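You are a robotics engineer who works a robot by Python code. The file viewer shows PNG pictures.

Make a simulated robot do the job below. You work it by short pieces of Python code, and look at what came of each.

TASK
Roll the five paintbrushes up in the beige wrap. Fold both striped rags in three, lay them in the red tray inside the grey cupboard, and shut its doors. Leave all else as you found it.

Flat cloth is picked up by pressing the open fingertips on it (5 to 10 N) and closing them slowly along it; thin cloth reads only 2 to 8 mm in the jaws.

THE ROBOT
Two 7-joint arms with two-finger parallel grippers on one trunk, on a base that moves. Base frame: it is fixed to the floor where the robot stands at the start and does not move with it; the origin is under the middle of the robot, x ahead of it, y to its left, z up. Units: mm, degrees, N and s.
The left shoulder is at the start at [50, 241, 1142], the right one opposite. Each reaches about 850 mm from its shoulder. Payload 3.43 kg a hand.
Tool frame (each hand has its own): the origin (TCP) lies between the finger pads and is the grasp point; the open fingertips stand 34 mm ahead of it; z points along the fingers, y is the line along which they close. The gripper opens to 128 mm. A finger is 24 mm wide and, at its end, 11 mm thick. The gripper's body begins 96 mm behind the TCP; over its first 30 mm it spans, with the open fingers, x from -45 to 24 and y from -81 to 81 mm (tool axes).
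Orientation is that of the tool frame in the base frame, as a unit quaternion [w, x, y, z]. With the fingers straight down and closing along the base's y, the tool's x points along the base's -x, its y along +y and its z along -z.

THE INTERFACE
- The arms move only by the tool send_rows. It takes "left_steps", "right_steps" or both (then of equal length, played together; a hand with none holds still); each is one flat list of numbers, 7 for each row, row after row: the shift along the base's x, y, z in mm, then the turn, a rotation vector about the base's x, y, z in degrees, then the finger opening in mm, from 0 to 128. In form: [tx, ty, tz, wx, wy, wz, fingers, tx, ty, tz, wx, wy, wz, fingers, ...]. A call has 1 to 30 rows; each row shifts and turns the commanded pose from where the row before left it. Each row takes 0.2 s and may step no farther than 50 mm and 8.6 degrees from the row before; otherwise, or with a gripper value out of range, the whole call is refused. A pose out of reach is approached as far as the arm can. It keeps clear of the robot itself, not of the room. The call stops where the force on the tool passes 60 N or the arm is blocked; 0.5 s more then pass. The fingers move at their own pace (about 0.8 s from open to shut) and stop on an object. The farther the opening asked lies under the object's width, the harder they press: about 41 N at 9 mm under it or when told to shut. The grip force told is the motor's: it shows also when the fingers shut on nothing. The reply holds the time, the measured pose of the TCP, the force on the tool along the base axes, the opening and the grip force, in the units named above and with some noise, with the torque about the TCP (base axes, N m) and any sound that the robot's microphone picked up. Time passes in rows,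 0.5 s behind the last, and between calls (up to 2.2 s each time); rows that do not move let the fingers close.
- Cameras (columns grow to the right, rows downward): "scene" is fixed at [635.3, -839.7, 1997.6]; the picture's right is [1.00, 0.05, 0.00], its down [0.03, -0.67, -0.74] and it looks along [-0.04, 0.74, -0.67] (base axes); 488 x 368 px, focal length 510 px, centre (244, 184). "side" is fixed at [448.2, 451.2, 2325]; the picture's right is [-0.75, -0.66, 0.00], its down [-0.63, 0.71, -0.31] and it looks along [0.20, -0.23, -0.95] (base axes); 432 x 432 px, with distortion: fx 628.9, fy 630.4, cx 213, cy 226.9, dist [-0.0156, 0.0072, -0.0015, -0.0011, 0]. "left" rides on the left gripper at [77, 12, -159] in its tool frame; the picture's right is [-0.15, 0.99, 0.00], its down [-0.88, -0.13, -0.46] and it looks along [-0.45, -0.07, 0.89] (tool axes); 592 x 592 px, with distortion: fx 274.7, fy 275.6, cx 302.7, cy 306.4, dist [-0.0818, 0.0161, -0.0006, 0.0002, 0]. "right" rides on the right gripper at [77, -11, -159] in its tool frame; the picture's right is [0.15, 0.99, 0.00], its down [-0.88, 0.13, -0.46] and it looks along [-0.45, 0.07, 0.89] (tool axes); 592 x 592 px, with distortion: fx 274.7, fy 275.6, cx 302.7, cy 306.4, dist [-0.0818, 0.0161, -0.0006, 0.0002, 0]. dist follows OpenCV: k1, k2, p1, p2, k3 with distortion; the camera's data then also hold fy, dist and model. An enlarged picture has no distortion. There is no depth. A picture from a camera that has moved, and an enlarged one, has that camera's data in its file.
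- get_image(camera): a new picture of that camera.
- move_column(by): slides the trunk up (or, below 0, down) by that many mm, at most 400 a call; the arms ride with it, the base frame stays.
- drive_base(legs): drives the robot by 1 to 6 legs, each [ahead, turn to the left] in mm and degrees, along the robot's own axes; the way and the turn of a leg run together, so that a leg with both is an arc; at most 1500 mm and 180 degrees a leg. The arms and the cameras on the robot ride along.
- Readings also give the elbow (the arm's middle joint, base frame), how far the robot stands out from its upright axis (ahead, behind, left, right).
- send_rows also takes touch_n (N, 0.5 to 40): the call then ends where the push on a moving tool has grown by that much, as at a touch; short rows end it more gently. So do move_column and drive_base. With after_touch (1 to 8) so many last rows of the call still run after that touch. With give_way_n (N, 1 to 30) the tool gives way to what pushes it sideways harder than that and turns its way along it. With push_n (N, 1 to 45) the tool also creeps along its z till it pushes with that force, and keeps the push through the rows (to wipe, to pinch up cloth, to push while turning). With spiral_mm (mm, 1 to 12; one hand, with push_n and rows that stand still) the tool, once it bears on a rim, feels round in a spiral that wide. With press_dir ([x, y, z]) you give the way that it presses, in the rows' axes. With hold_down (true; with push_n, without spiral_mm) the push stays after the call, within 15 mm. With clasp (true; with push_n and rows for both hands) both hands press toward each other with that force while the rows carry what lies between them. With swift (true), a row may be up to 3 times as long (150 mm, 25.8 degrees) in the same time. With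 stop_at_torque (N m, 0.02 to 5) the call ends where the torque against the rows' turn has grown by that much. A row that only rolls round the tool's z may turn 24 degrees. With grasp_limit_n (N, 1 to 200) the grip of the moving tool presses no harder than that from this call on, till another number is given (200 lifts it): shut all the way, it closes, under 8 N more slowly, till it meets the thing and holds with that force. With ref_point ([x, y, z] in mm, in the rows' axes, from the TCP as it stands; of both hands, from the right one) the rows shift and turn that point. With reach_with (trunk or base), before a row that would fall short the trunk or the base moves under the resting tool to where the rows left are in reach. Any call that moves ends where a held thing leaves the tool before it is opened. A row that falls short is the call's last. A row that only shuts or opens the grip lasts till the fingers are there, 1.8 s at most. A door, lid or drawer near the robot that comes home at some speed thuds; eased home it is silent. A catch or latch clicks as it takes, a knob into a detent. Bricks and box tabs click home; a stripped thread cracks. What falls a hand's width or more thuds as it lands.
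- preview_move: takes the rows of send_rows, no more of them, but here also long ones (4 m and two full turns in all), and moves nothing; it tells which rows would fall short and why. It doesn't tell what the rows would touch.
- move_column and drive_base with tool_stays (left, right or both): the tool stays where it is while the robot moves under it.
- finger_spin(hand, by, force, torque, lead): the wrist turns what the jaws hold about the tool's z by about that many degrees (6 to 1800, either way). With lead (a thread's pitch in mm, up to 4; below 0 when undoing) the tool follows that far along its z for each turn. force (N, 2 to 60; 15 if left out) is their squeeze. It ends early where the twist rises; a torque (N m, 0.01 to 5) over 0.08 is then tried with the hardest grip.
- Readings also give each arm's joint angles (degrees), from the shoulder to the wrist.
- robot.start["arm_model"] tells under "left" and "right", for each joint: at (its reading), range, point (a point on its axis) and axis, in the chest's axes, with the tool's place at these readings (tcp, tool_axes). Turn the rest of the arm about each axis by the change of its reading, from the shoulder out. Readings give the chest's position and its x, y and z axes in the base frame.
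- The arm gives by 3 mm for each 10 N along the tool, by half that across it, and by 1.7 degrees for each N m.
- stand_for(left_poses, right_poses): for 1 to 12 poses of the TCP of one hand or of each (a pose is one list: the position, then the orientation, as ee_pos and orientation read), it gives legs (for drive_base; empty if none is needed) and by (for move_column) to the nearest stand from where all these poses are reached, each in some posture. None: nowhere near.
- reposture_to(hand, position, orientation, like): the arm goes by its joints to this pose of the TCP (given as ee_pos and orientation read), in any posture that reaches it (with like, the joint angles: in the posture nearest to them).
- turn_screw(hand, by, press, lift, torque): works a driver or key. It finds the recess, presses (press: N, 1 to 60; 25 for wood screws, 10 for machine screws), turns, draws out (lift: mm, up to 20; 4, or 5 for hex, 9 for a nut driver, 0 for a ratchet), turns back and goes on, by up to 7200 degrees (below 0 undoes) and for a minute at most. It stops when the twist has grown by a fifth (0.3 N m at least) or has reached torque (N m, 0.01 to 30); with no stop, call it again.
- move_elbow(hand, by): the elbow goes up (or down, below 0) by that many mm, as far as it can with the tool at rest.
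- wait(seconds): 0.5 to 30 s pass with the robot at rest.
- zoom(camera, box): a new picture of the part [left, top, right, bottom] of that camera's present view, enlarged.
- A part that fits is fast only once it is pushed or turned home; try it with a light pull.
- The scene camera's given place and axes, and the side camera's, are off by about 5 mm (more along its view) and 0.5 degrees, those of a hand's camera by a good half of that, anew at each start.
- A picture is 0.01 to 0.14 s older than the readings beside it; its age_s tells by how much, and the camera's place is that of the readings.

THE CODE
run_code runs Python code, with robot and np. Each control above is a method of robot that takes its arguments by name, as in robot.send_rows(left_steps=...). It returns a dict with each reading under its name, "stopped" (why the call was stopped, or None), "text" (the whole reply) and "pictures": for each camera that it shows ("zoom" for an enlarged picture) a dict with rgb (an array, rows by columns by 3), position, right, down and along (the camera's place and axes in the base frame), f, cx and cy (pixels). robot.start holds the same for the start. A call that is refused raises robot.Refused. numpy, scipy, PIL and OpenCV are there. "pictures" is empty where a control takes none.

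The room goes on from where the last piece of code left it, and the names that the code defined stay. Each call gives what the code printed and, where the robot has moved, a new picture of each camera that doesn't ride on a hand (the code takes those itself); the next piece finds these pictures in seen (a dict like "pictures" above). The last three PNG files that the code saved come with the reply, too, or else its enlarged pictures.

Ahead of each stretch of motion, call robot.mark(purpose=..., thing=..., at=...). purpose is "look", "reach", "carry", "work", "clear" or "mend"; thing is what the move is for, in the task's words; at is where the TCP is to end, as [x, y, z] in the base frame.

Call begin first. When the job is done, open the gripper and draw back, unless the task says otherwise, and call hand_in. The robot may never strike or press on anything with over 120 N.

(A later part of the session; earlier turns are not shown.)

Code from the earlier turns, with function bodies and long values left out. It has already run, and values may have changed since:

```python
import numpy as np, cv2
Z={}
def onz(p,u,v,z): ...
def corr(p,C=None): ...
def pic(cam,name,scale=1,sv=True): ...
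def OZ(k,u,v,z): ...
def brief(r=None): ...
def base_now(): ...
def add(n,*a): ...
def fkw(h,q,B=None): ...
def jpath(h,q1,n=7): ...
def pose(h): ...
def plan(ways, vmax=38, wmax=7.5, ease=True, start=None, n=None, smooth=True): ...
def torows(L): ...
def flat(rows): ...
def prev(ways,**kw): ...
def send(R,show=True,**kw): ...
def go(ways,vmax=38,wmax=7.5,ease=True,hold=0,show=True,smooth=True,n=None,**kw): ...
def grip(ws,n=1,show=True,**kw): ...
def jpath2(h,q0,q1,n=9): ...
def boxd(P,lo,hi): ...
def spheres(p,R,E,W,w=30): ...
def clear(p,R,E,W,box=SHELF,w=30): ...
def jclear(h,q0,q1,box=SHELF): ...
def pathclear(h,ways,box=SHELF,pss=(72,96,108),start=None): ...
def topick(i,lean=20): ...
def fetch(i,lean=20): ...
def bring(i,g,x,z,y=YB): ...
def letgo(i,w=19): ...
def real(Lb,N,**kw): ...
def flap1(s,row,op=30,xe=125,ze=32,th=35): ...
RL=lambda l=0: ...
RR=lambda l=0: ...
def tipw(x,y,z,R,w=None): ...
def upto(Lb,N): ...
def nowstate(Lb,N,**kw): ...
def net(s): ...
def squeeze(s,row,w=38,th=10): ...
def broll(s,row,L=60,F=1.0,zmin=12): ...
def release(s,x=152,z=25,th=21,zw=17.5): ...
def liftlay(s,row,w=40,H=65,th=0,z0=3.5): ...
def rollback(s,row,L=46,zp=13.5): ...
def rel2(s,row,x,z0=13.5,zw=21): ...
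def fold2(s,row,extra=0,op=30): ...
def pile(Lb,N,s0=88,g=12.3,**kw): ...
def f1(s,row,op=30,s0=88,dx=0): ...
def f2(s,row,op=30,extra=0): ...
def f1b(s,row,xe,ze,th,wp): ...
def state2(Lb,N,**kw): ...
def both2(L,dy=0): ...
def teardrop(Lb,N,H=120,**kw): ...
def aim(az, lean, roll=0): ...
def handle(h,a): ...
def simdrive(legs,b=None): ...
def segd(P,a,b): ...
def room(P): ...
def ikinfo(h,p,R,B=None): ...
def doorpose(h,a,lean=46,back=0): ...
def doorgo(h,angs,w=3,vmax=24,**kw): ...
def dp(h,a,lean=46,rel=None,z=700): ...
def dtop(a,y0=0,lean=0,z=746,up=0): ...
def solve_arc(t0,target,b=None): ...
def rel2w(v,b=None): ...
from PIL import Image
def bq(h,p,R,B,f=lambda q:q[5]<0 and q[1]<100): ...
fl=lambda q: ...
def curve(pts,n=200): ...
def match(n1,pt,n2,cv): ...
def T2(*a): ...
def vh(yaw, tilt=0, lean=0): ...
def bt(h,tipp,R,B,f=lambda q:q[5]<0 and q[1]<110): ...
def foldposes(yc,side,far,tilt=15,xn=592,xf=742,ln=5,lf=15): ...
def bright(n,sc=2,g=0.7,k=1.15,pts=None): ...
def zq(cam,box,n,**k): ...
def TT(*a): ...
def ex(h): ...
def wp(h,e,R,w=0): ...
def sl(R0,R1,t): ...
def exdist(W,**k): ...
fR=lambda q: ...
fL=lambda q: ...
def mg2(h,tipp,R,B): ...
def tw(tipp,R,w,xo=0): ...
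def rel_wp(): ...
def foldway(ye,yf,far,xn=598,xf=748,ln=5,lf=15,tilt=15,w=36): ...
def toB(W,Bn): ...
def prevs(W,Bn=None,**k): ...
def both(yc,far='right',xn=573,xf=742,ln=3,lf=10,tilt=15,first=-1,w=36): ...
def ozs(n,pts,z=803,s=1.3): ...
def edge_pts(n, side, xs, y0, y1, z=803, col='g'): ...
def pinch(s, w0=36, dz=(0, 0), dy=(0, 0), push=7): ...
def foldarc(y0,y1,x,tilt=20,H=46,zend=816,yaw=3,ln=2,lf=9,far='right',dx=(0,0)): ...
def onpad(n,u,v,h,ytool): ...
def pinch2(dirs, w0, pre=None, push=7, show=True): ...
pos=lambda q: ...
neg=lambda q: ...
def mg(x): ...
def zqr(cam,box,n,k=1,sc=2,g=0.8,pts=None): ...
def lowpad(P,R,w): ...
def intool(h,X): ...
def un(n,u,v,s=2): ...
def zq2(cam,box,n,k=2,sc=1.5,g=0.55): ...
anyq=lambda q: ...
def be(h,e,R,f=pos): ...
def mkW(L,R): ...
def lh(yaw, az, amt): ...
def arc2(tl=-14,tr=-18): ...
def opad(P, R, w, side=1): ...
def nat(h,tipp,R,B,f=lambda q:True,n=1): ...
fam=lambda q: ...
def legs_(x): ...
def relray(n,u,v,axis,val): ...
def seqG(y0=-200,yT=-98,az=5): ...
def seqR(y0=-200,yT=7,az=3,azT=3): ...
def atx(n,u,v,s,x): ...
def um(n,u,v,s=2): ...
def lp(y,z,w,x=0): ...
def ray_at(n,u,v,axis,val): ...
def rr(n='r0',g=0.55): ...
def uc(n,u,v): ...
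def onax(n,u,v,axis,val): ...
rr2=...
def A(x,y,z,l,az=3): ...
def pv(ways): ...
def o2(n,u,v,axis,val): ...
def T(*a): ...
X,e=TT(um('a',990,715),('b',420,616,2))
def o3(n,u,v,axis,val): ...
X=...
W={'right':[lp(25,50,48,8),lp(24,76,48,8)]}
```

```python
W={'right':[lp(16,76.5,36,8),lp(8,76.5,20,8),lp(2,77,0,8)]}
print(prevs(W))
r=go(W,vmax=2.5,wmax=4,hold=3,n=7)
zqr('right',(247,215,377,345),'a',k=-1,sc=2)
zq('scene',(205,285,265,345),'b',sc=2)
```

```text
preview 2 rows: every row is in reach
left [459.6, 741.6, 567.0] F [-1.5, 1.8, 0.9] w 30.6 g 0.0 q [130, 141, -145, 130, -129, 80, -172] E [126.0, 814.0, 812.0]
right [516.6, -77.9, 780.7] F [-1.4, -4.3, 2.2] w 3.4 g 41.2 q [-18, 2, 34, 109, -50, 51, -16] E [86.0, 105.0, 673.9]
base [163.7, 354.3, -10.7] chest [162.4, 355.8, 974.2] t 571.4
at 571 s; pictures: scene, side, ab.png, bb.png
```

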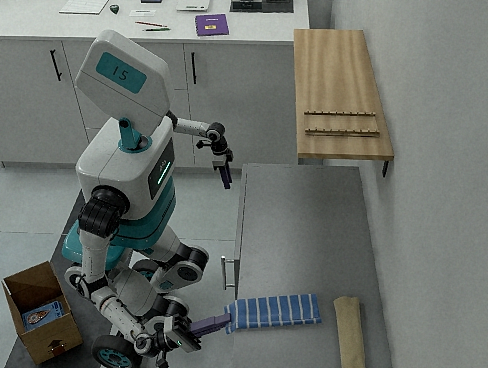

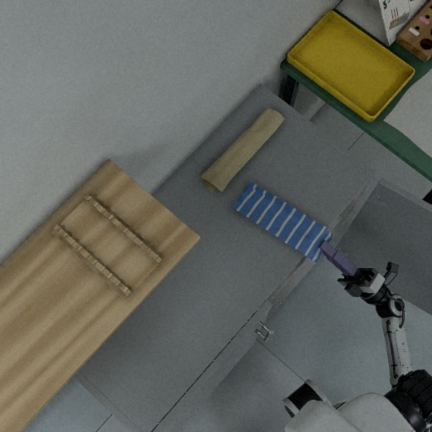

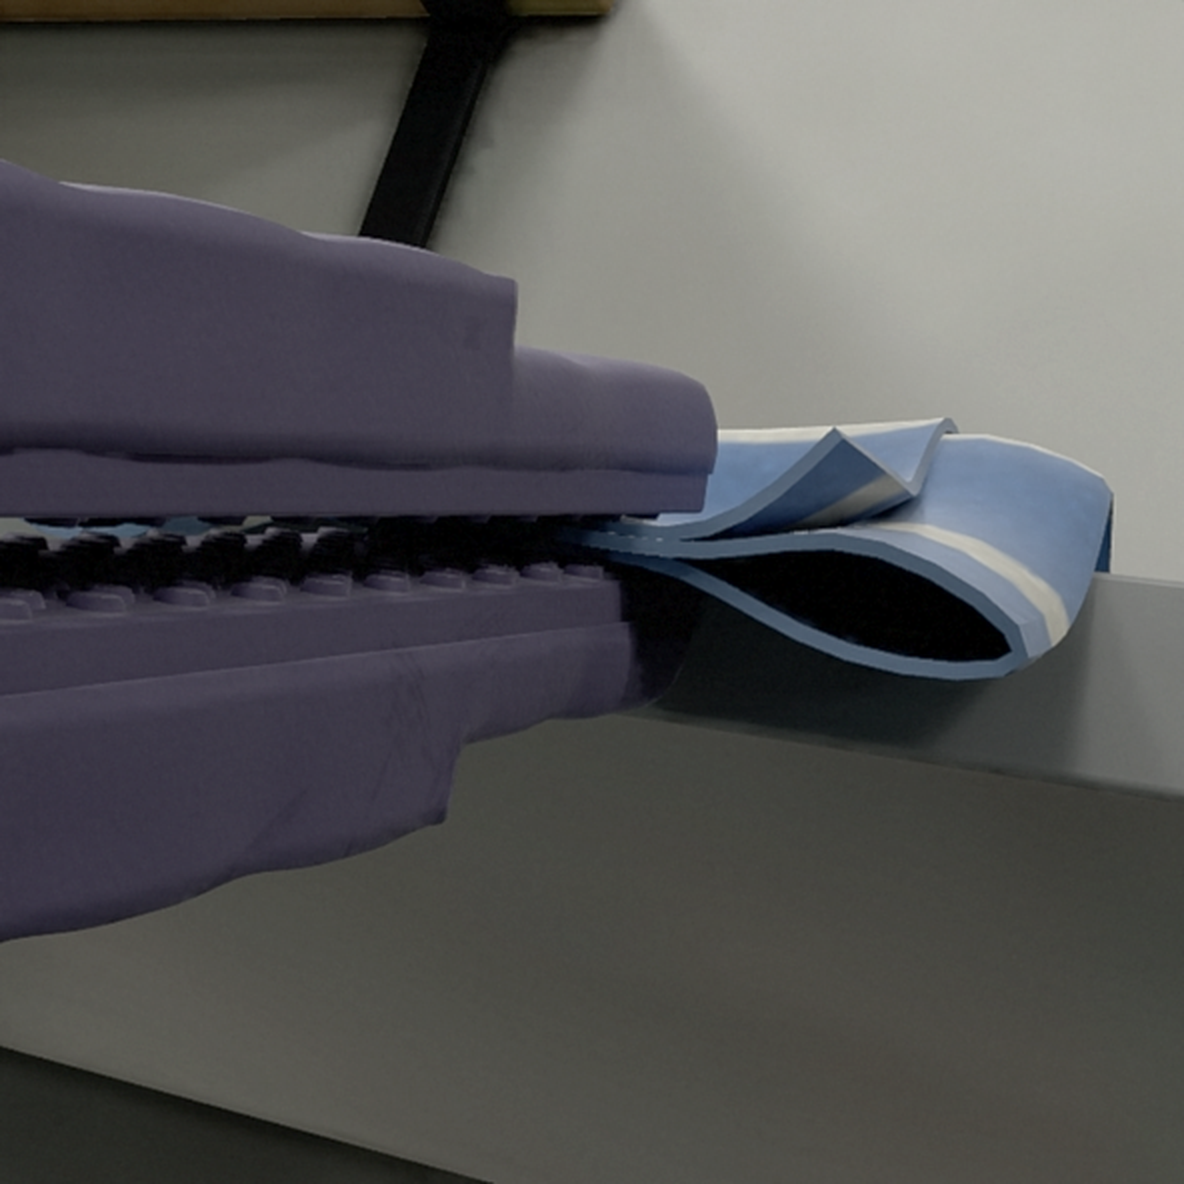

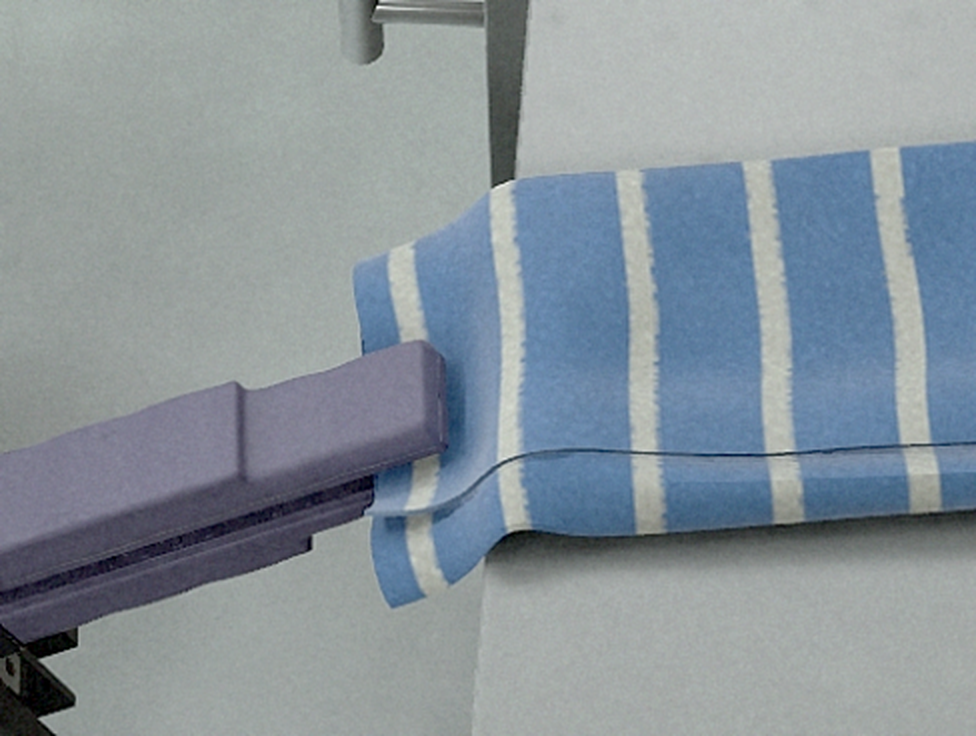

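```python
def AW(x,y,z,l,az=3): return tw((x,y,z),aim(az,l,90),0)
for yy in (-76,-100,-120,-140,-160):
    upw=[AW(537,-76,850,106,6),AW(522,(-76*2+yy)/3,950,94,6),AW(508,yy,1042,88,5)]
    dnw=[AW(505,yy,890,92,4),AW(508,yy,750,99),AW(535,(yy-60)/2,714,101)]
    print(yy,prevs({'right':upw}),'||',prevs({'right':upw+dnw}))
```

```text
-76 preview 8 rows: every row is in reach || preview 18 rows: right hand would fall short: row 10, 11 (row 10: joint 4 at its end (1 is at the shoulder); short by 29.0 mm and 1.0 degrees)
-100 preview 9 rows: every row is in reach || preview 18 rows: every row is in reach
-120 preview 9 rows: every row is in reach || preview 18 rows: every row is in reach
-140 preview 9 rows: every row is in reach || preview 19 rows: every row is in reach
-160 preview 9 rows: every row is in reach || preview 19 rows: every row is in reach
at 571 s; pictures: scene, side
```

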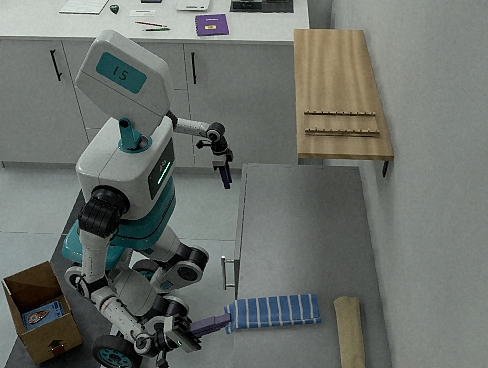

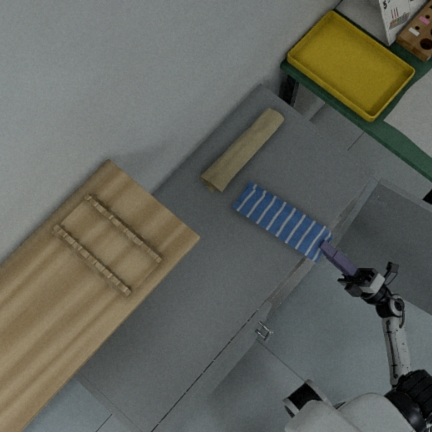

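```python
upw=[AW(537,-76,850,106,6),AW(522,-82,950,94,6),AW(508,-98,1042,88,5)]
W={'right':upw}; print(prevs(W))
robot.mark(purpose='carry',thing='blue striped rag',at=[637,7,494])
r=go(W,vmax=20,wmax=5)
rr('r1'); 
zq('scene',(180,225,290,335),'b',sc=2)
zq('side',(280,200,380,300),'c',sc=2)
```

```text
preview 9 rows: every row is in reach
left [459.8, 741.5, 567.0] F [-1.7, 2.0, 0.2] w 30.6 g 0.2 q [130, 141, -146, 129, -129, 80, -172] E [126.0, 814.0, 812.0]
right [475.0, -100.6, 1042.2] F [3.2, -2.8, -2.0] w 3.4 g 41.0 q [-46, 55, 84, 138, -86, 41, 93] E [7.0, -131.0, 861.0]
base [163.7, 354.3, -10.7] chest [162.7, 355.6, 974.9] t 574.8
at 576 s; pictures: scene, side, r1r.png, bb.png, cb.png
```

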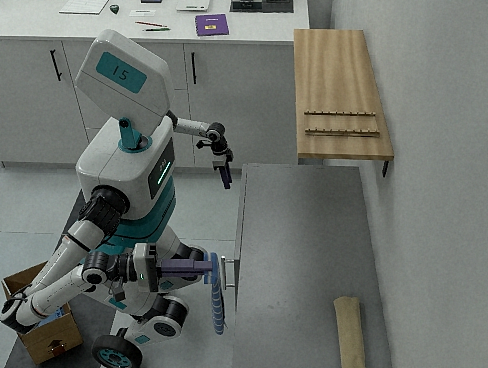

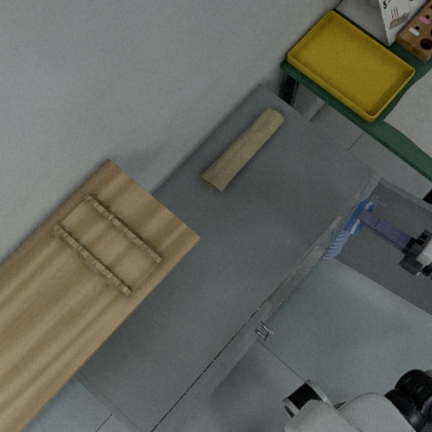

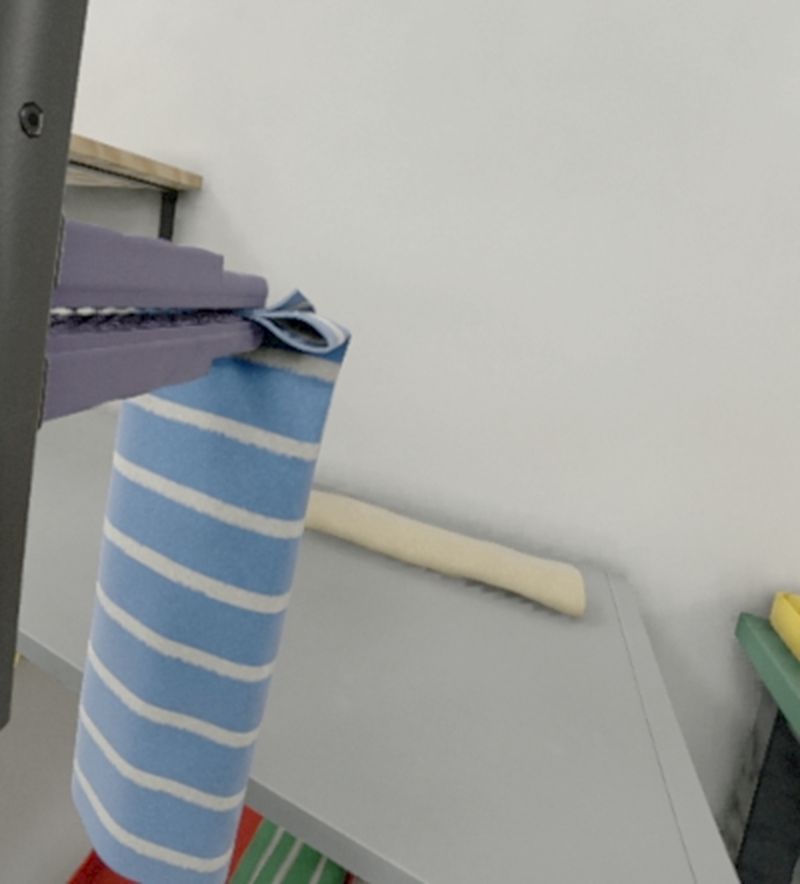

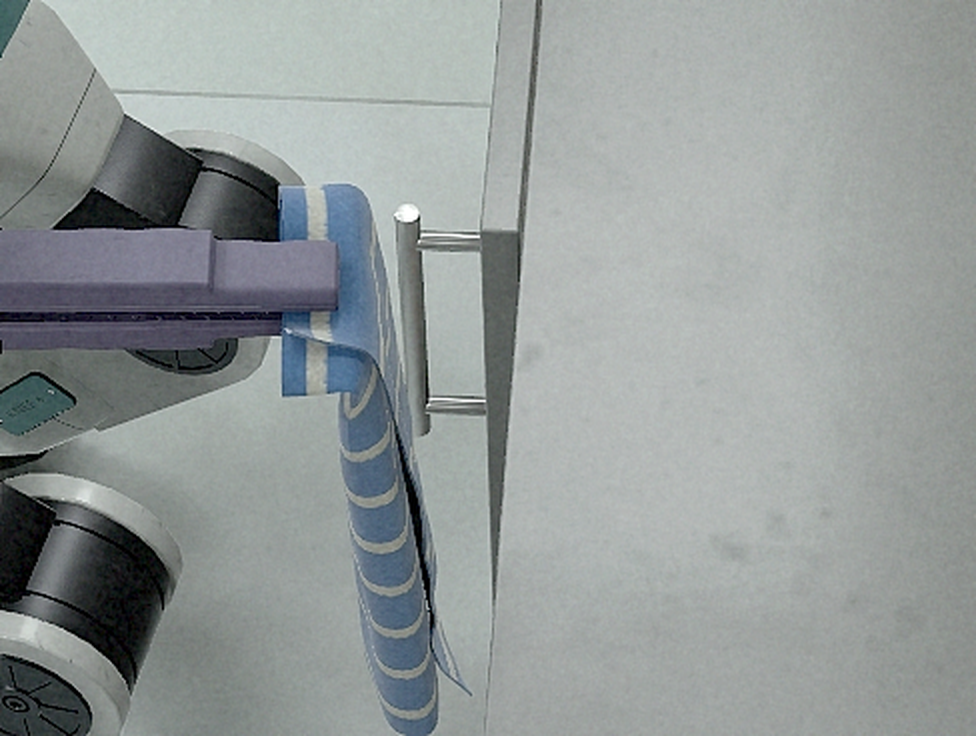

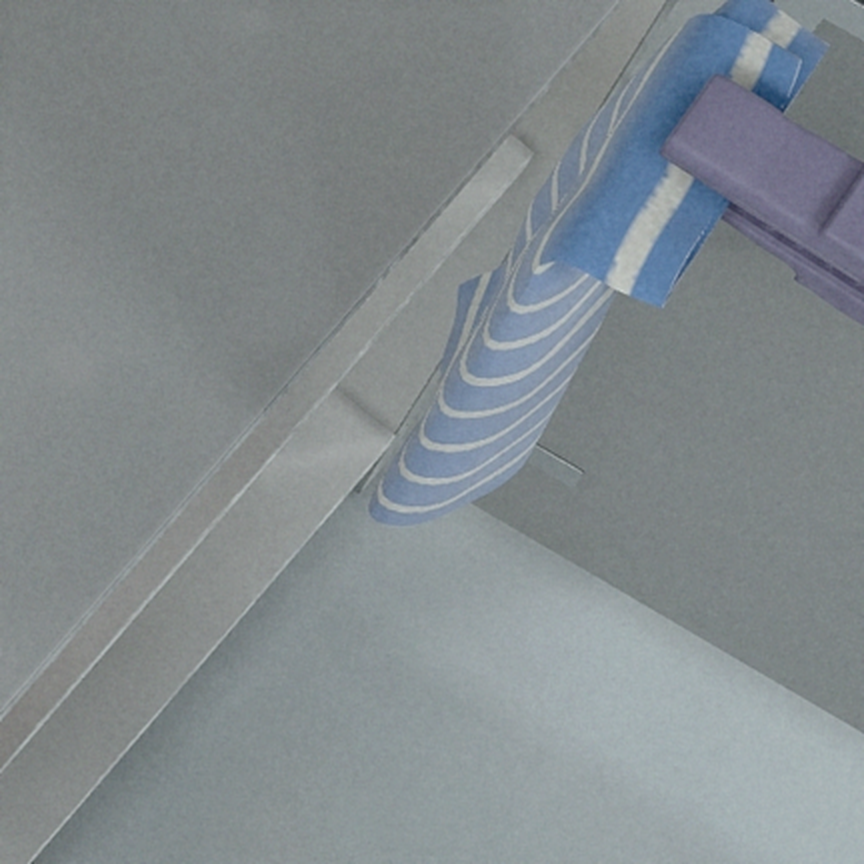

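```python
print('flap corner',TT(('b',470,695,2),('c',460,285,2)))
print('tail left?',TT(('c',375,515,2),um('r1',75+384,790+300)))
dnw=[AW(500,-112,950,90,4),AW(502,-112,870,93,4),AW(506,-100,750,99),AW(532,-72,716,101)]
print(prevs({'right':dnw}))
enw=[AW(572,-30,730,106),AW(620,0,727,104),AW(670,10,703,100),AW(800,13,700,96),AW(874,15,699,93)]
print(prevs({'right':dnw+enw}))
```

```text
flap corner (array([ 544.2, -114.7,  804.5]), [6.8, 6.8])
tail left? (array([510.7, -45.6, 793. ]), [2.8, 2.8])
preview 11 rows: every row is in reach
preview 21 rows: every row is in reach
at 577 s; pictures: scene, side
```

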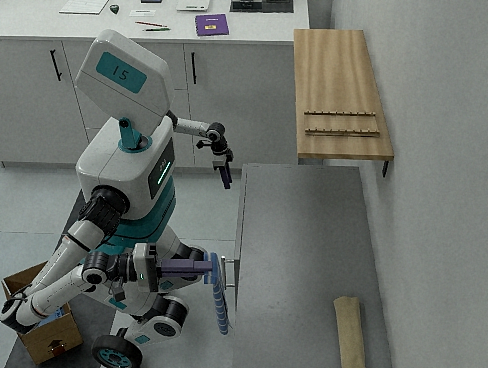

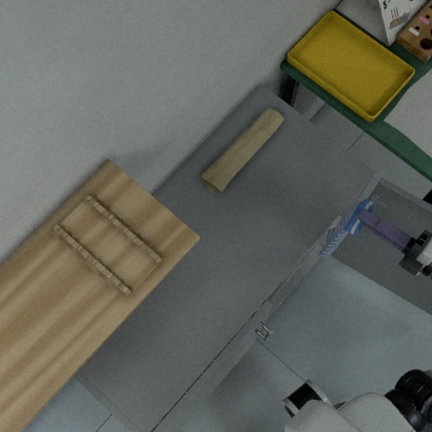

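```python
dnw=[AW(499,-108,1015,88,4),AW(498,-114,950,90,4),AW(502,-114,870,93,4),AW(506,-100,750,99),AW(530,-66,722,102)]
W={'right':dnw}; print(prevs(W))
r=go(W,vmax=22,wmax=5)
rr('r1')
zq('scene',(180,270,290,368),'b',sc=2)
zq('side',(270,215,370,315),'c',sc=2)
```

```text
preview 11 rows: every row is in reach
left [459.7, 741.5, 567.0] F [-1.4, 1.5, 0.4] w 30.6 g 0.0 q [130, 141, -145, 130, -129, 80, -172] E [126.0, 814.0, 812.0]
right [497.5, -66.9, 714.0] F [1.5, -2.7, -0.7] w 3.4 g 40.9 q [-25, -2, 35, 112, -62, 48, -11] E [54.0, 132.0, 686.0]
base [163.7, 354.3, -10.7] chest [162.7, 355.5, 974.5] t 581.2
at 582 s; pictures: scene, side, r1r.png, bb.png, cb.png
```

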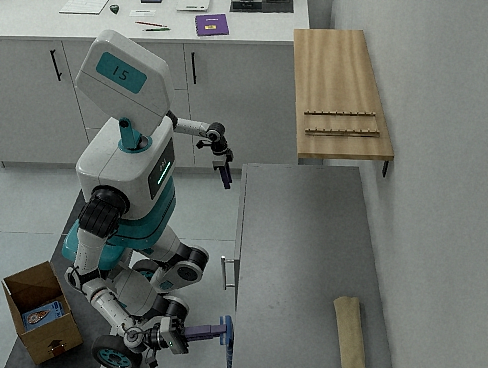

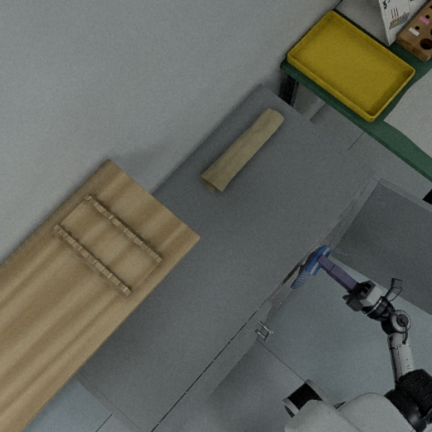

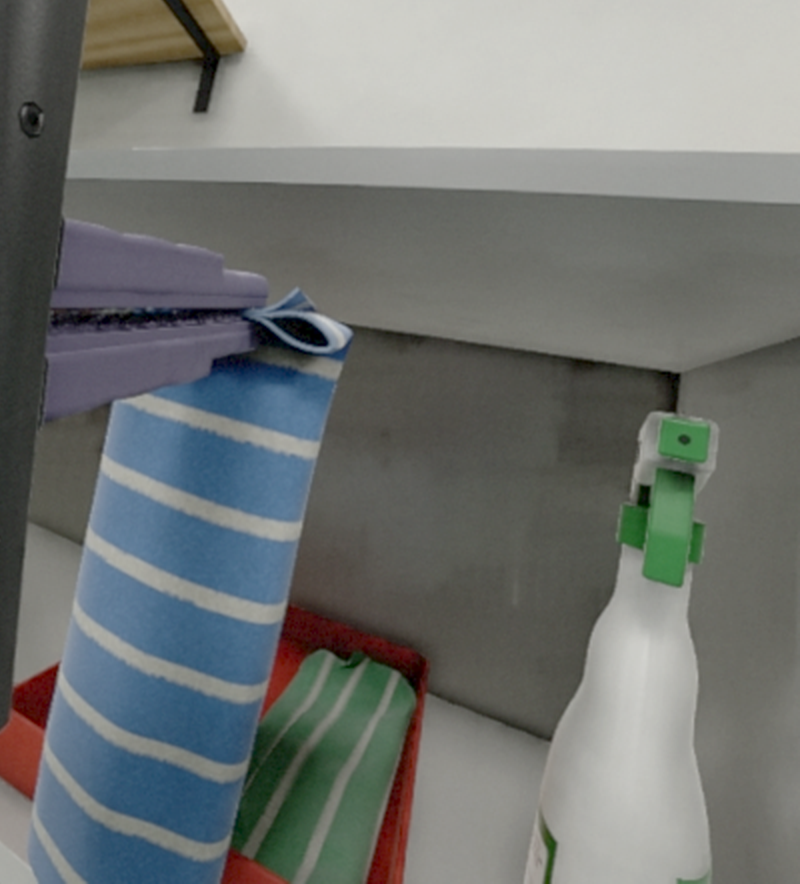

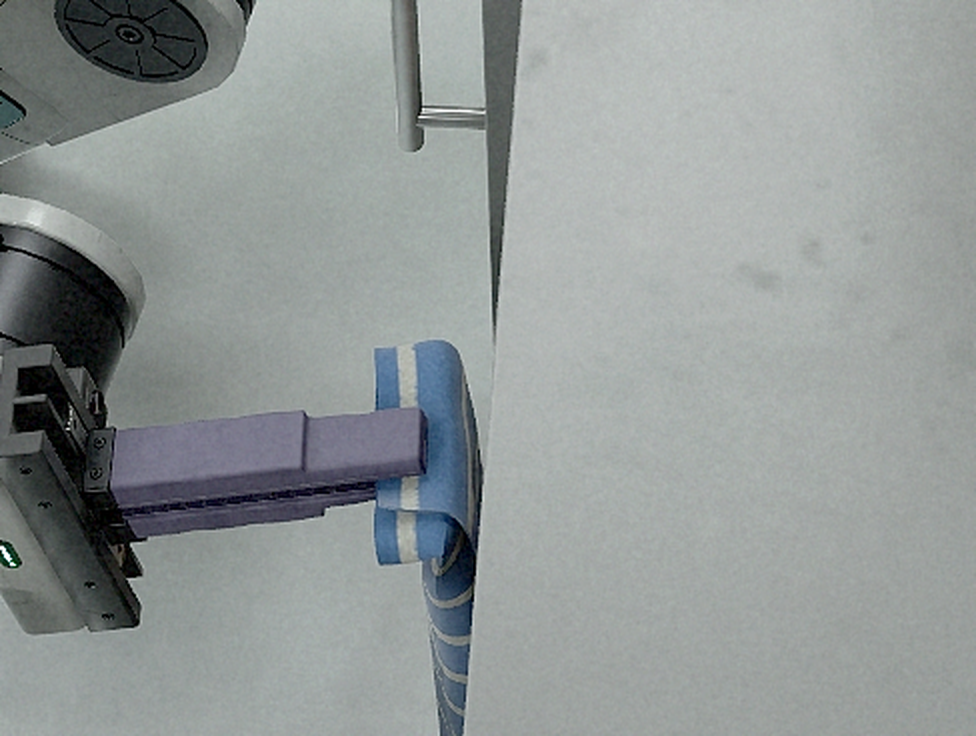

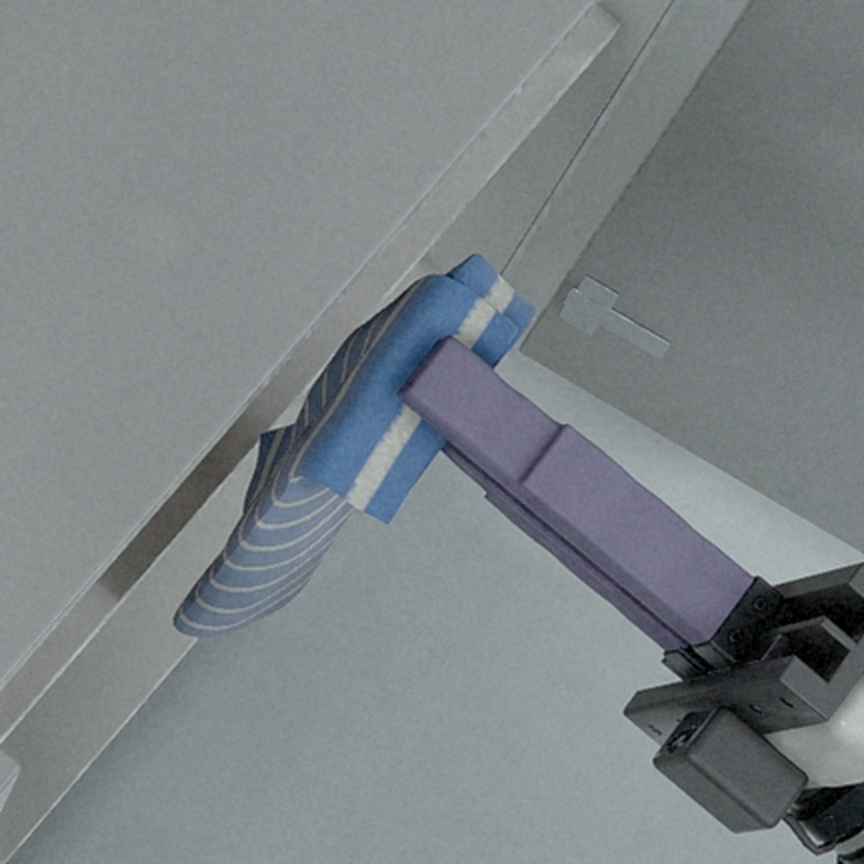

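```python
pic('right','r1',sv=False)
im=Image.fromarray(np.clip(255*(Z['r1']['rgb']/255)**0.55*1.1,0,255).astype(np.uint8)).rotate(-90).resize((1184,1184),Image.LANCZOS)
im.crop((200,500,1000,1184)).save('x.png')
# r0 = picture after releasing green
def o0(u,v,z): 
    _,a,b_,s=um('r0',u+384,v+100); return ray_at('r0',a/s,b_/s,2,z)
print('green left edge',[o0(u,v,454) for u,v in ((330,277),(295,345),(240,440),(197,527))])
print('green right edge',[o0(u,v,456) for u,v in ((452,285),(425,400),(372,590))])
print('green far',o0(400,263,452),'near',o0(300,575,457))
print('tray left floor',[o0(u,v,449) for u,v in ((208,285),(150,355),(110,403))])
print('tray left rim',[o0(u,v,480) for u,v in ((188,248),(130,318),(78,380))])
```

```text
green left edge [array([923.1, -45.2, 454. ]), array([824.2, -47.8, 454. ]), array([723.1, -46.7, 454. ]), array([654.6, -50. , 454. ])]
green right edge [array([ 906.3, -139. ,  456. ]), array([ 772.4, -142.4,  456. ]), array([ 639.5, -143.6,  456. ])]
green far [949.7 -94.7 452. ] near [ 638.1 -111.7  457. ]
tray left floor [array([922. ,  66.2, 449. ]), array([811.,  67., 449.]), array([750.1,  68. , 449. ])]
tray left rim [array([931.2,  82.6, 480. ]), array([813.7,  76. , 480. ]), array([735.3,  72.7, 480. ])]
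at 583 s; pictures: x.png
```

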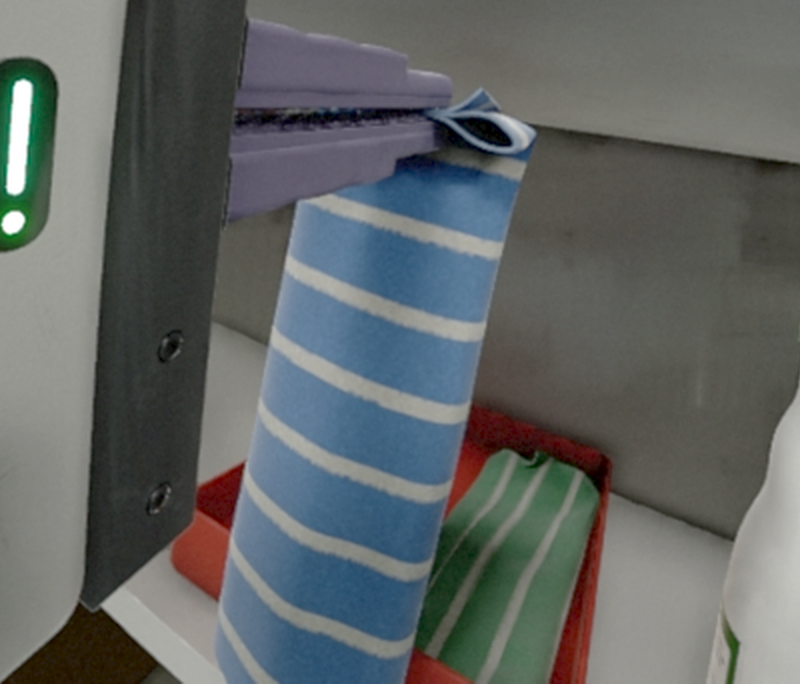

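```python
def o1(u,v,ax,val,n='r1'): 
    _,a,b_,s=um(n,u+200,v+500); return ray_at(n,a/s,b_/s,ax,val)
for x in (540,548,556):
    print(x,'left',[o1(u,v,0,x) for u,v in ((297,205),(260,400),(218,620))],'right',[o1(u,v,0,x) for u,v in ((525,180),(468,410),(408,680))])
print(TT(('c',180,630,2),um('r1',218+200,650+500)))
p,R=pose('right');print(p+34*R[:,2])
```

```text
540 left [array([540. , -16.6, 675.9]), array([540. , -20.3, 595.1]), array([540. , -23.8, 505.2])] right [array([ 540. , -107.7,  704.8]), array([ 540. , -104. ,  624.1]), array([ 540. , -103.5,  531. ])]
548 left [array([548. , -11. , 675.1]), array([548. , -14.9, 590.9]), array([548. , -18.5, 497.4])] right [array([ 548. , -105.9,  705.2]), array([ 548. , -102. ,  621.2]), array([ 548. , -101.5,  524.2])]
556 left [array([556. ,  -5.5, 674.4]), array([556. ,  -9.5, 586.8]), array([556. , -13.3, 489.6])] right [array([ 556. , -104.1,  705.6]), array([ 556. , -100.1,  618.3]), array([556. , -99.5, 517.5])]
(array([547.5, -17.6, 483.4]), [3.9, 3.9])
[530.8 -65.1 720.9]
at 583 s; pictures: none, as the robot has not moved
```

```python
enw=[AW(570,-35,742,108),AW(625,-5,742,107),AW(690,3,708,100),AW(800,5,703,96),AW(868,6,700,93)]
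W={'right':enw}; print(prevs(W))
r=go(W,vmax=22,wmax=5)
rr('r2')
```

```text
preview 11 rows: every row is in reach
left [459.7, 741.5, 566.9] F [-2.1, 1.2, 0.6] w 30.6 g 0.0 q [130, 141, -145, 130, -129, 80, -172] E [126.0, 814.0, 812.0]
right [833.7, 4.1, 698.5] F [1.0, -3.5, -0.1] w 3.4 g 40.5 q [24, 8, -4, 66, -70, 13, -12] E [303.0, 44.0, 703.0]
base [163.7, 354.3, -10.7] chest [162.8, 355.6, 974.6] t 586.8
at 587 s; pictures: scene, side, r2r.png
```

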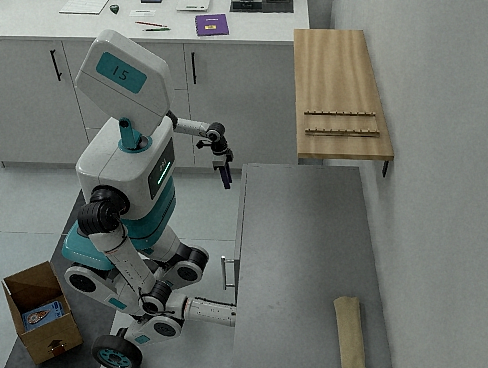

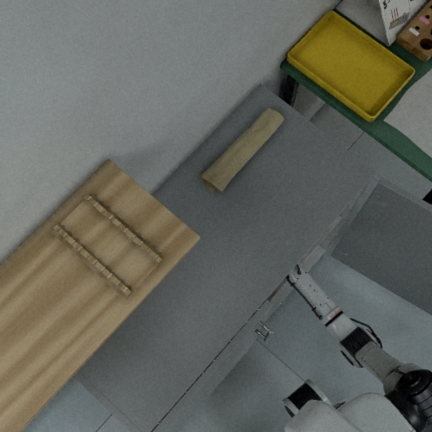

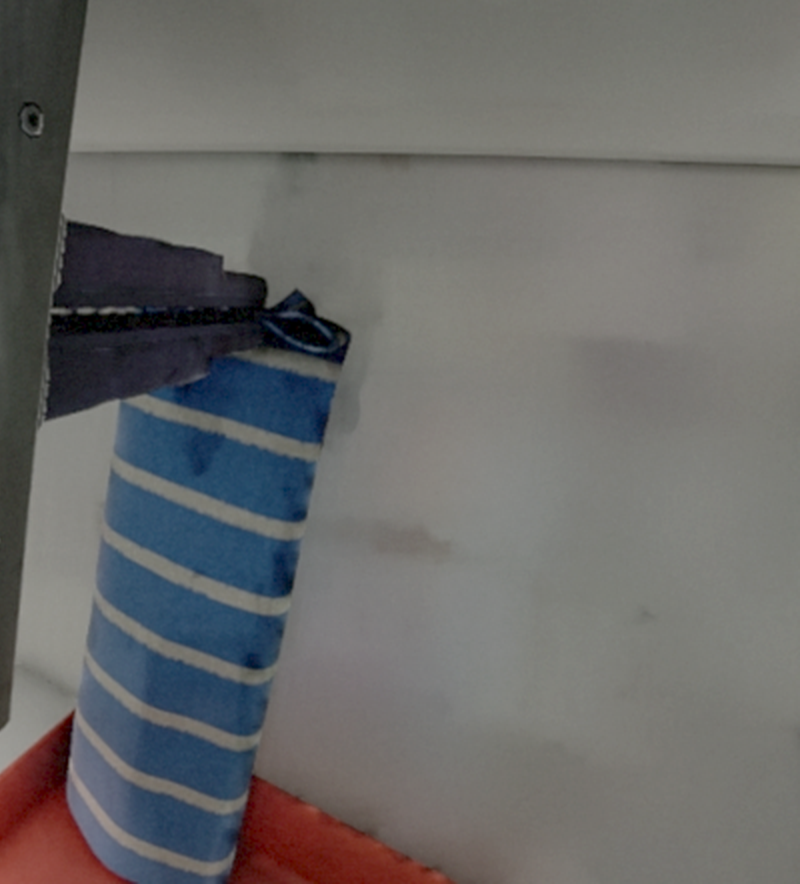

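```python
lyw=[AW(857,6,680,90),AW(824,6,643,84),AW(767,5,583,72,2)]
W={'right':lyw}; print(prevs(W))
r=go(W,vmax=14,wmax=4)
rr('r2')
```

```text
preview 5 rows: every row is in reach
left [459.7, 741.5, 566.9] F [-2.0, 1.4, 0.8] w 30.6 g 0.0 q [130, 141, -145, 130, -129, 80, -172] E [126.0, 814.0, 812.0]
right [735.0, 4.0, 593.4] F [2.7, -2.8, 1.3] w 3.4 g 41.0 q [28, 43, -57, 86, -36, -22, 2] E [248.0, -109.0, 768.0]
base [163.7, 354.3, -10.7] chest [162.8, 355.6, 973.9] t 591.4
at 591 s; pictures: scene, side, r2r.png
```

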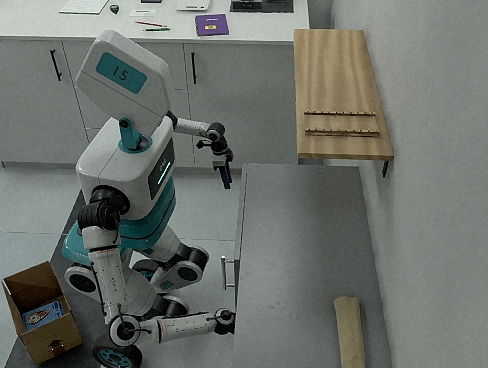

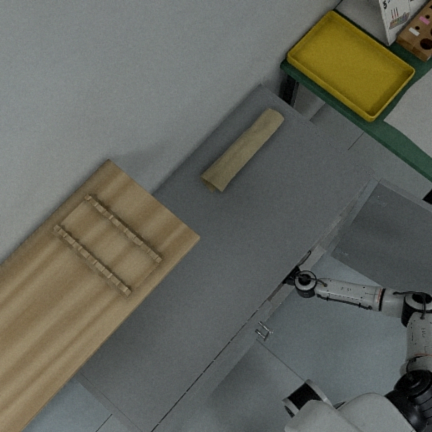

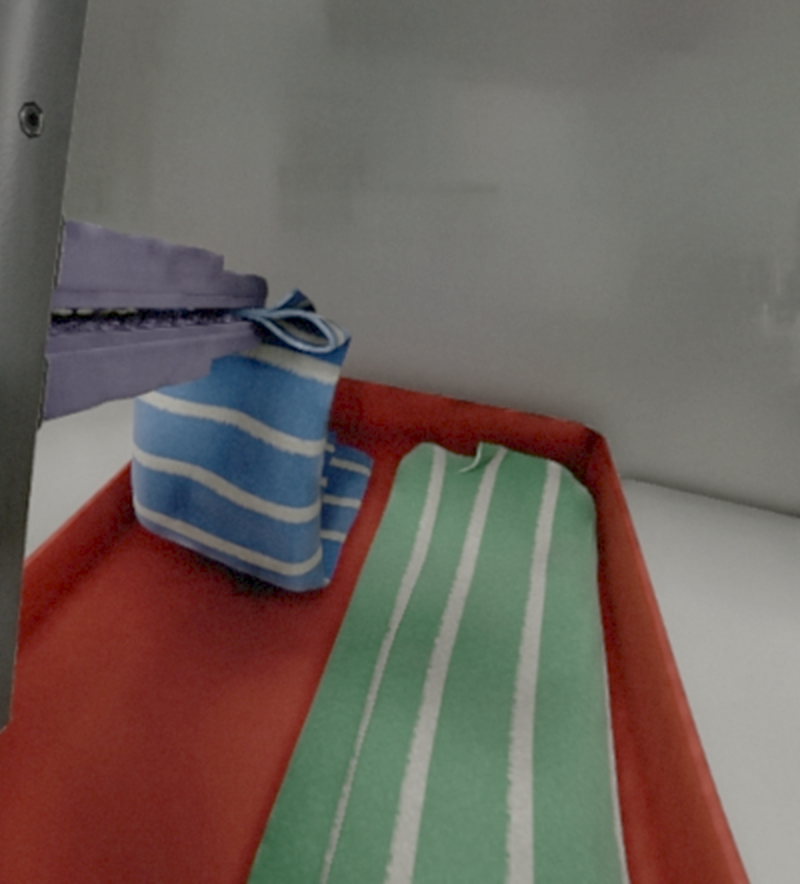

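```python
def o4(u,v,z,n='r2'): return onax(n,u,v,2,z)
print('blue far right',o4(372,458,453),'right edge',o4(330,583,453),'green left',o4(398,465,453),o4(345,610,453))
lyw=[AW(706,3,523,57,2),AW(663,2,475,45,2),AW(657,2,467,38,2)]
W={'right':lyw}; print(prevs(W))
if 'every row' in prevs(W):
    r=go(W,vmax=14,wmax=4)
    rr('r2'); rr2('r2')
```

```text
blue far right [891.9 -31.9 453. ] right edge [785.4 -37.  453. ] green left [891.8 -47.5 453. ] [773.8 -47.  453. ]
preview 6 rows: every row is in reach
left [459.6, 741.6, 566.9] F [-2.1, 1.4, 1.0] w 30.6 g 0.1 q [130, 141, -145, 130, -129, 80, -172] E [126.0, 814.0, 812.0]
right [635.9, 1.1, 493.9] F [2.4, -1.0, 4.0] w 3.4 g 40.9 q [47, 52, -87, 92, 21, -35, -27] E [274.0, -146.0, 833.0]
base [163.7, 354.3, -10.7] chest [162.6, 355.7, 973.9] t 595.2
at 595 s; pictures: scene, side, r2r.png
```

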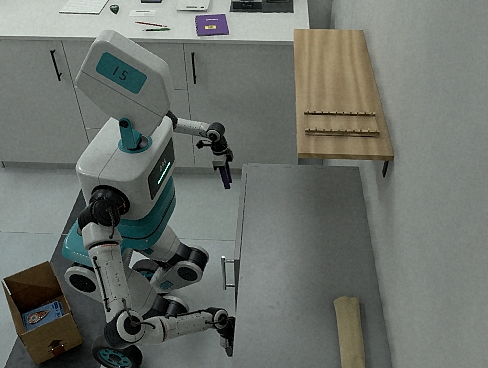

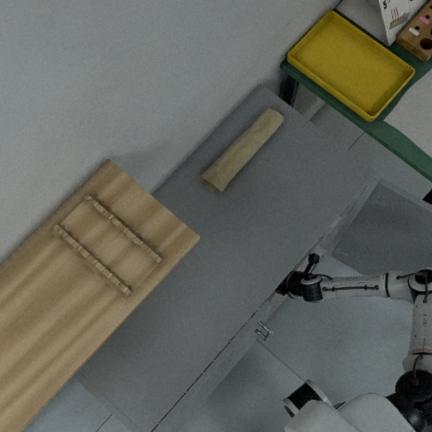

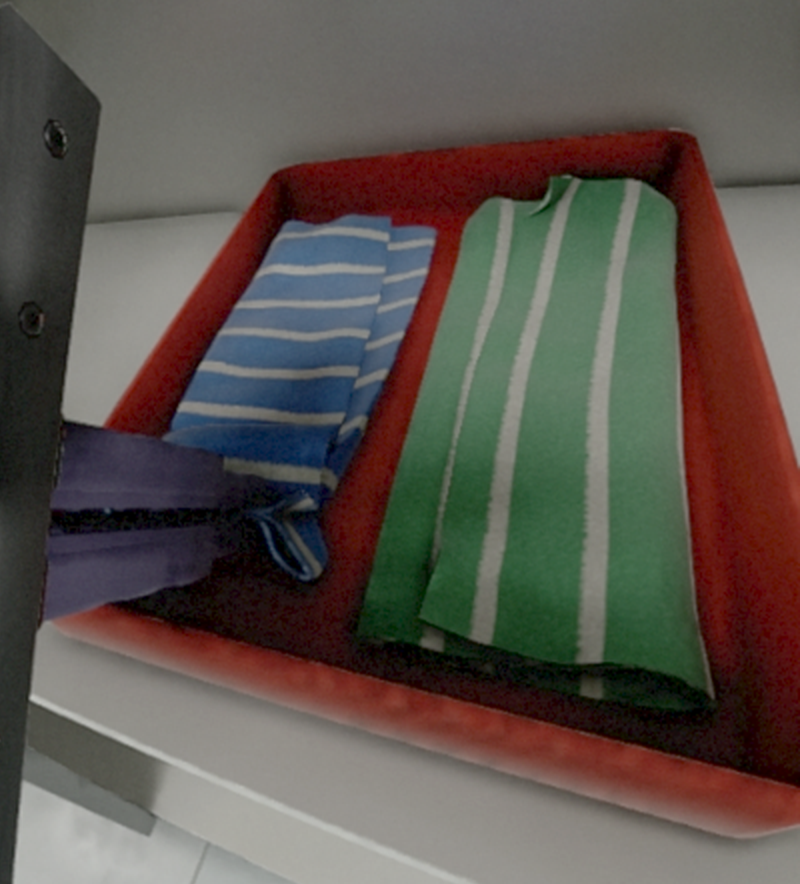

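```python
zqr('right',(225,200,365,340),'a',k=-1,sc=2,g=0.5)
def o5(u,v,z,n='r2'): 
    _,a,b_,s=um(n,u+384,v+100); return ray_at(n,a/s,b_/s,2,z)
print('far',o5(435,228,454),o5(285,224,454),'stripes',[o5(u,v,456)[0] for u,v in ((340,232),(330,270),(310,303),(300,333),(280,372),(260,415))])
print('green near',o5(360,638,452),o5(712,700,454))
```

```text
far [893.7 -32.2 454. ] [907.7  66.7 454. ] stripes [np.float64(888.9), np.float64(843.7), np.float64(809.8), np.float64(782.5), np.float64(750.7), np.float64(720.0)]
green near [627.8 -52.3 452. ] [ 635.5 -146.1  454. ]
at 595 s; pictures: ab.png
```

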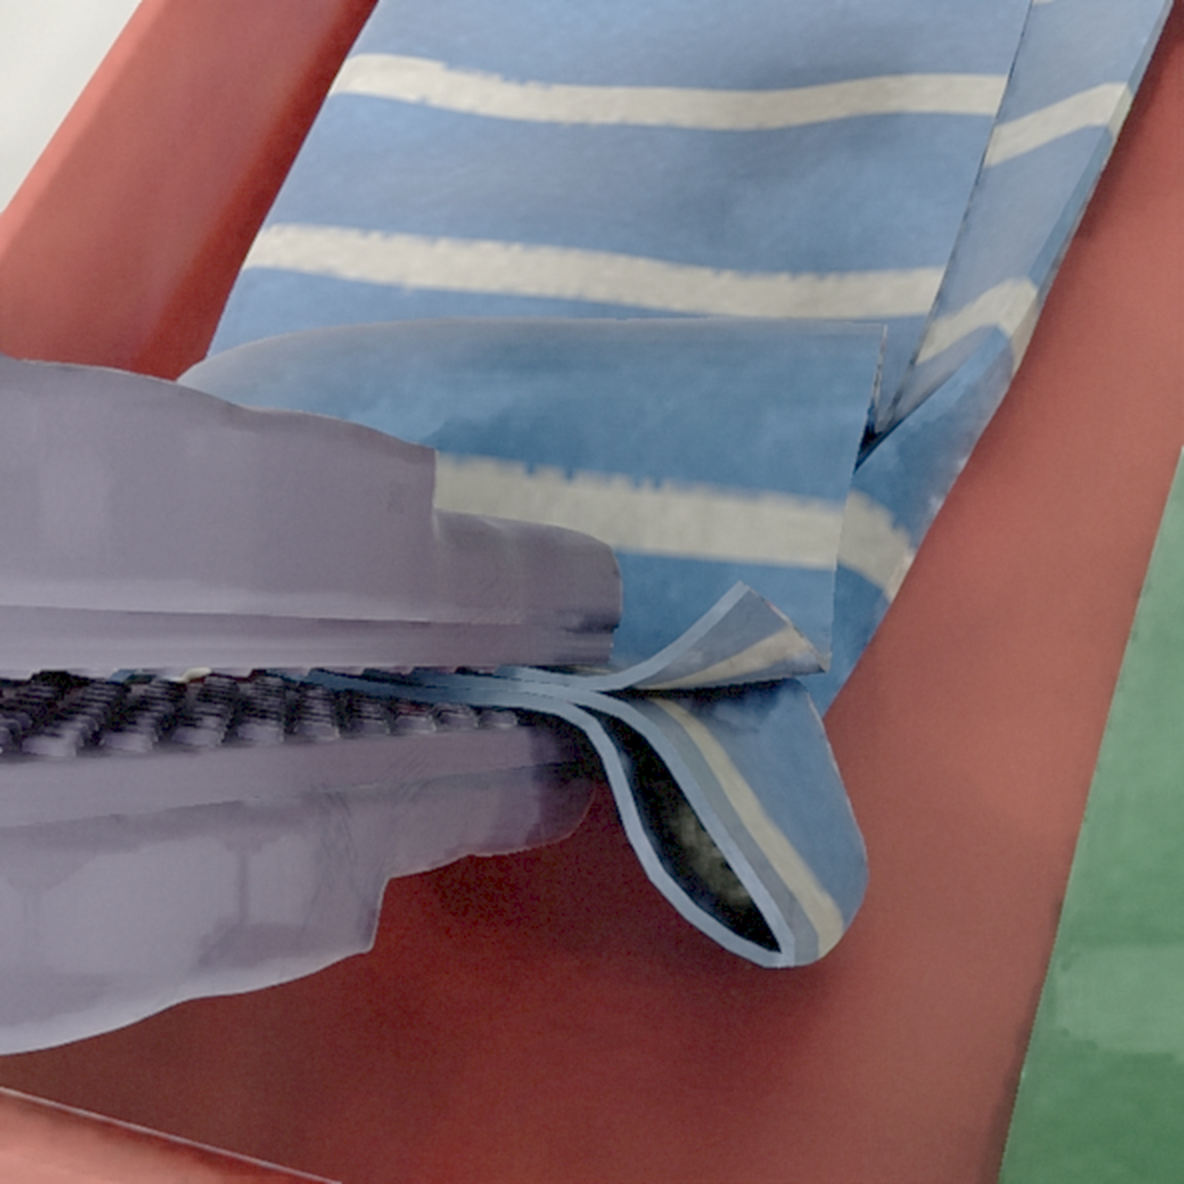

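```python
print('rim inner',[o5(u,v,480) for u,v in ((110,604),(250,636),(450,685),(790,786))])
print('rim outer',[o5(u,v,480) for u,v in ((70,632),(250,668),(450,725),(730,822))])
# finger outline in the tool frame from picture a (near side face x=+12)
p,R=pose('right')
def intoolplane(n,u,v,xv=12):
    _,a,b_,s=um(n,u,v); x=OZ(n,a/s,b_/s,300.);y=OZ(n,a/s,b_/s,600.);x=R.T@(x-p);y=R.T@(y-p);t=(xv-x[0])/(y[0]-x[0]);return np.round(x+t*(y-x),1)
for u,v in ((590,800),(560,835),(385,880),(372,947),(200,1000),(0,1055)): print((u,v),intoolplane('a',u,v))
```

```text
rim inner [array([603.5,  21.4, 480. ]), array([606.9, -26.8, 480. ]), array([609.4, -80.7, 480. ]), array([ 607.8, -148.3,  480. ])]
rim outer [array([590.4,  29.8, 480. ]), array([597.8, -30.3, 480. ]), array([599.4, -82.5, 480. ]), array([ 596.7, -137.8,  480. ])]
(590, 800) [12.   8.3 34.4]
(560, 835) [12.  11.1 27.8]
(385, 880) [12.  12.  -8.5]
(372, 947) [12.  16.8 -9.2]
(200, 1000) [ 12.   17.3 -34.4]
(0, 1055) [ 12.   17.4 -56.4]
at 595 s; pictures: none, as the robot has not moved
```

```python
W={'right':[AW(640,2,468,33,2)]}
W2={'right':[tw((632,2,481),aim(2,32,90),15),tw((620,2,503),aim(2,33,90),15),tw((604,0,530),aim(2,40,90),18)]}
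print(prevs({'right':W['right']+W2['right']}))
r=go(W,vmax=7,wmax=2.5)
robot.mark(purpose='clear',thing='blue striped rag',at=[582,0,556])
r=grip({'right':15},n=2,show=False)
rr('r2'); rr2('r2')
```

```text
preview 4 rows: every row is in reach
left [459.7, 741.6, 566.9] F [-1.8, 1.5, 1.1] w 30.6 g 0.0 q [130, 141, -145, 130, -129, 80, -172] E [126.0, 814.0, 812.0]
right [621.9, 0.8, 496.5] F [3.8, -1.3, 1.8] w 3.4 g 40.8 q [52, 53, -92, 94, 30, -37, -32] E [282.0, -151.0, 850.0]
base [163.7, 354.3, -10.7] chest [162.7, 355.7, 974.4] t 596.4
at 602 s; pictures: scene, side, r2r.png
```

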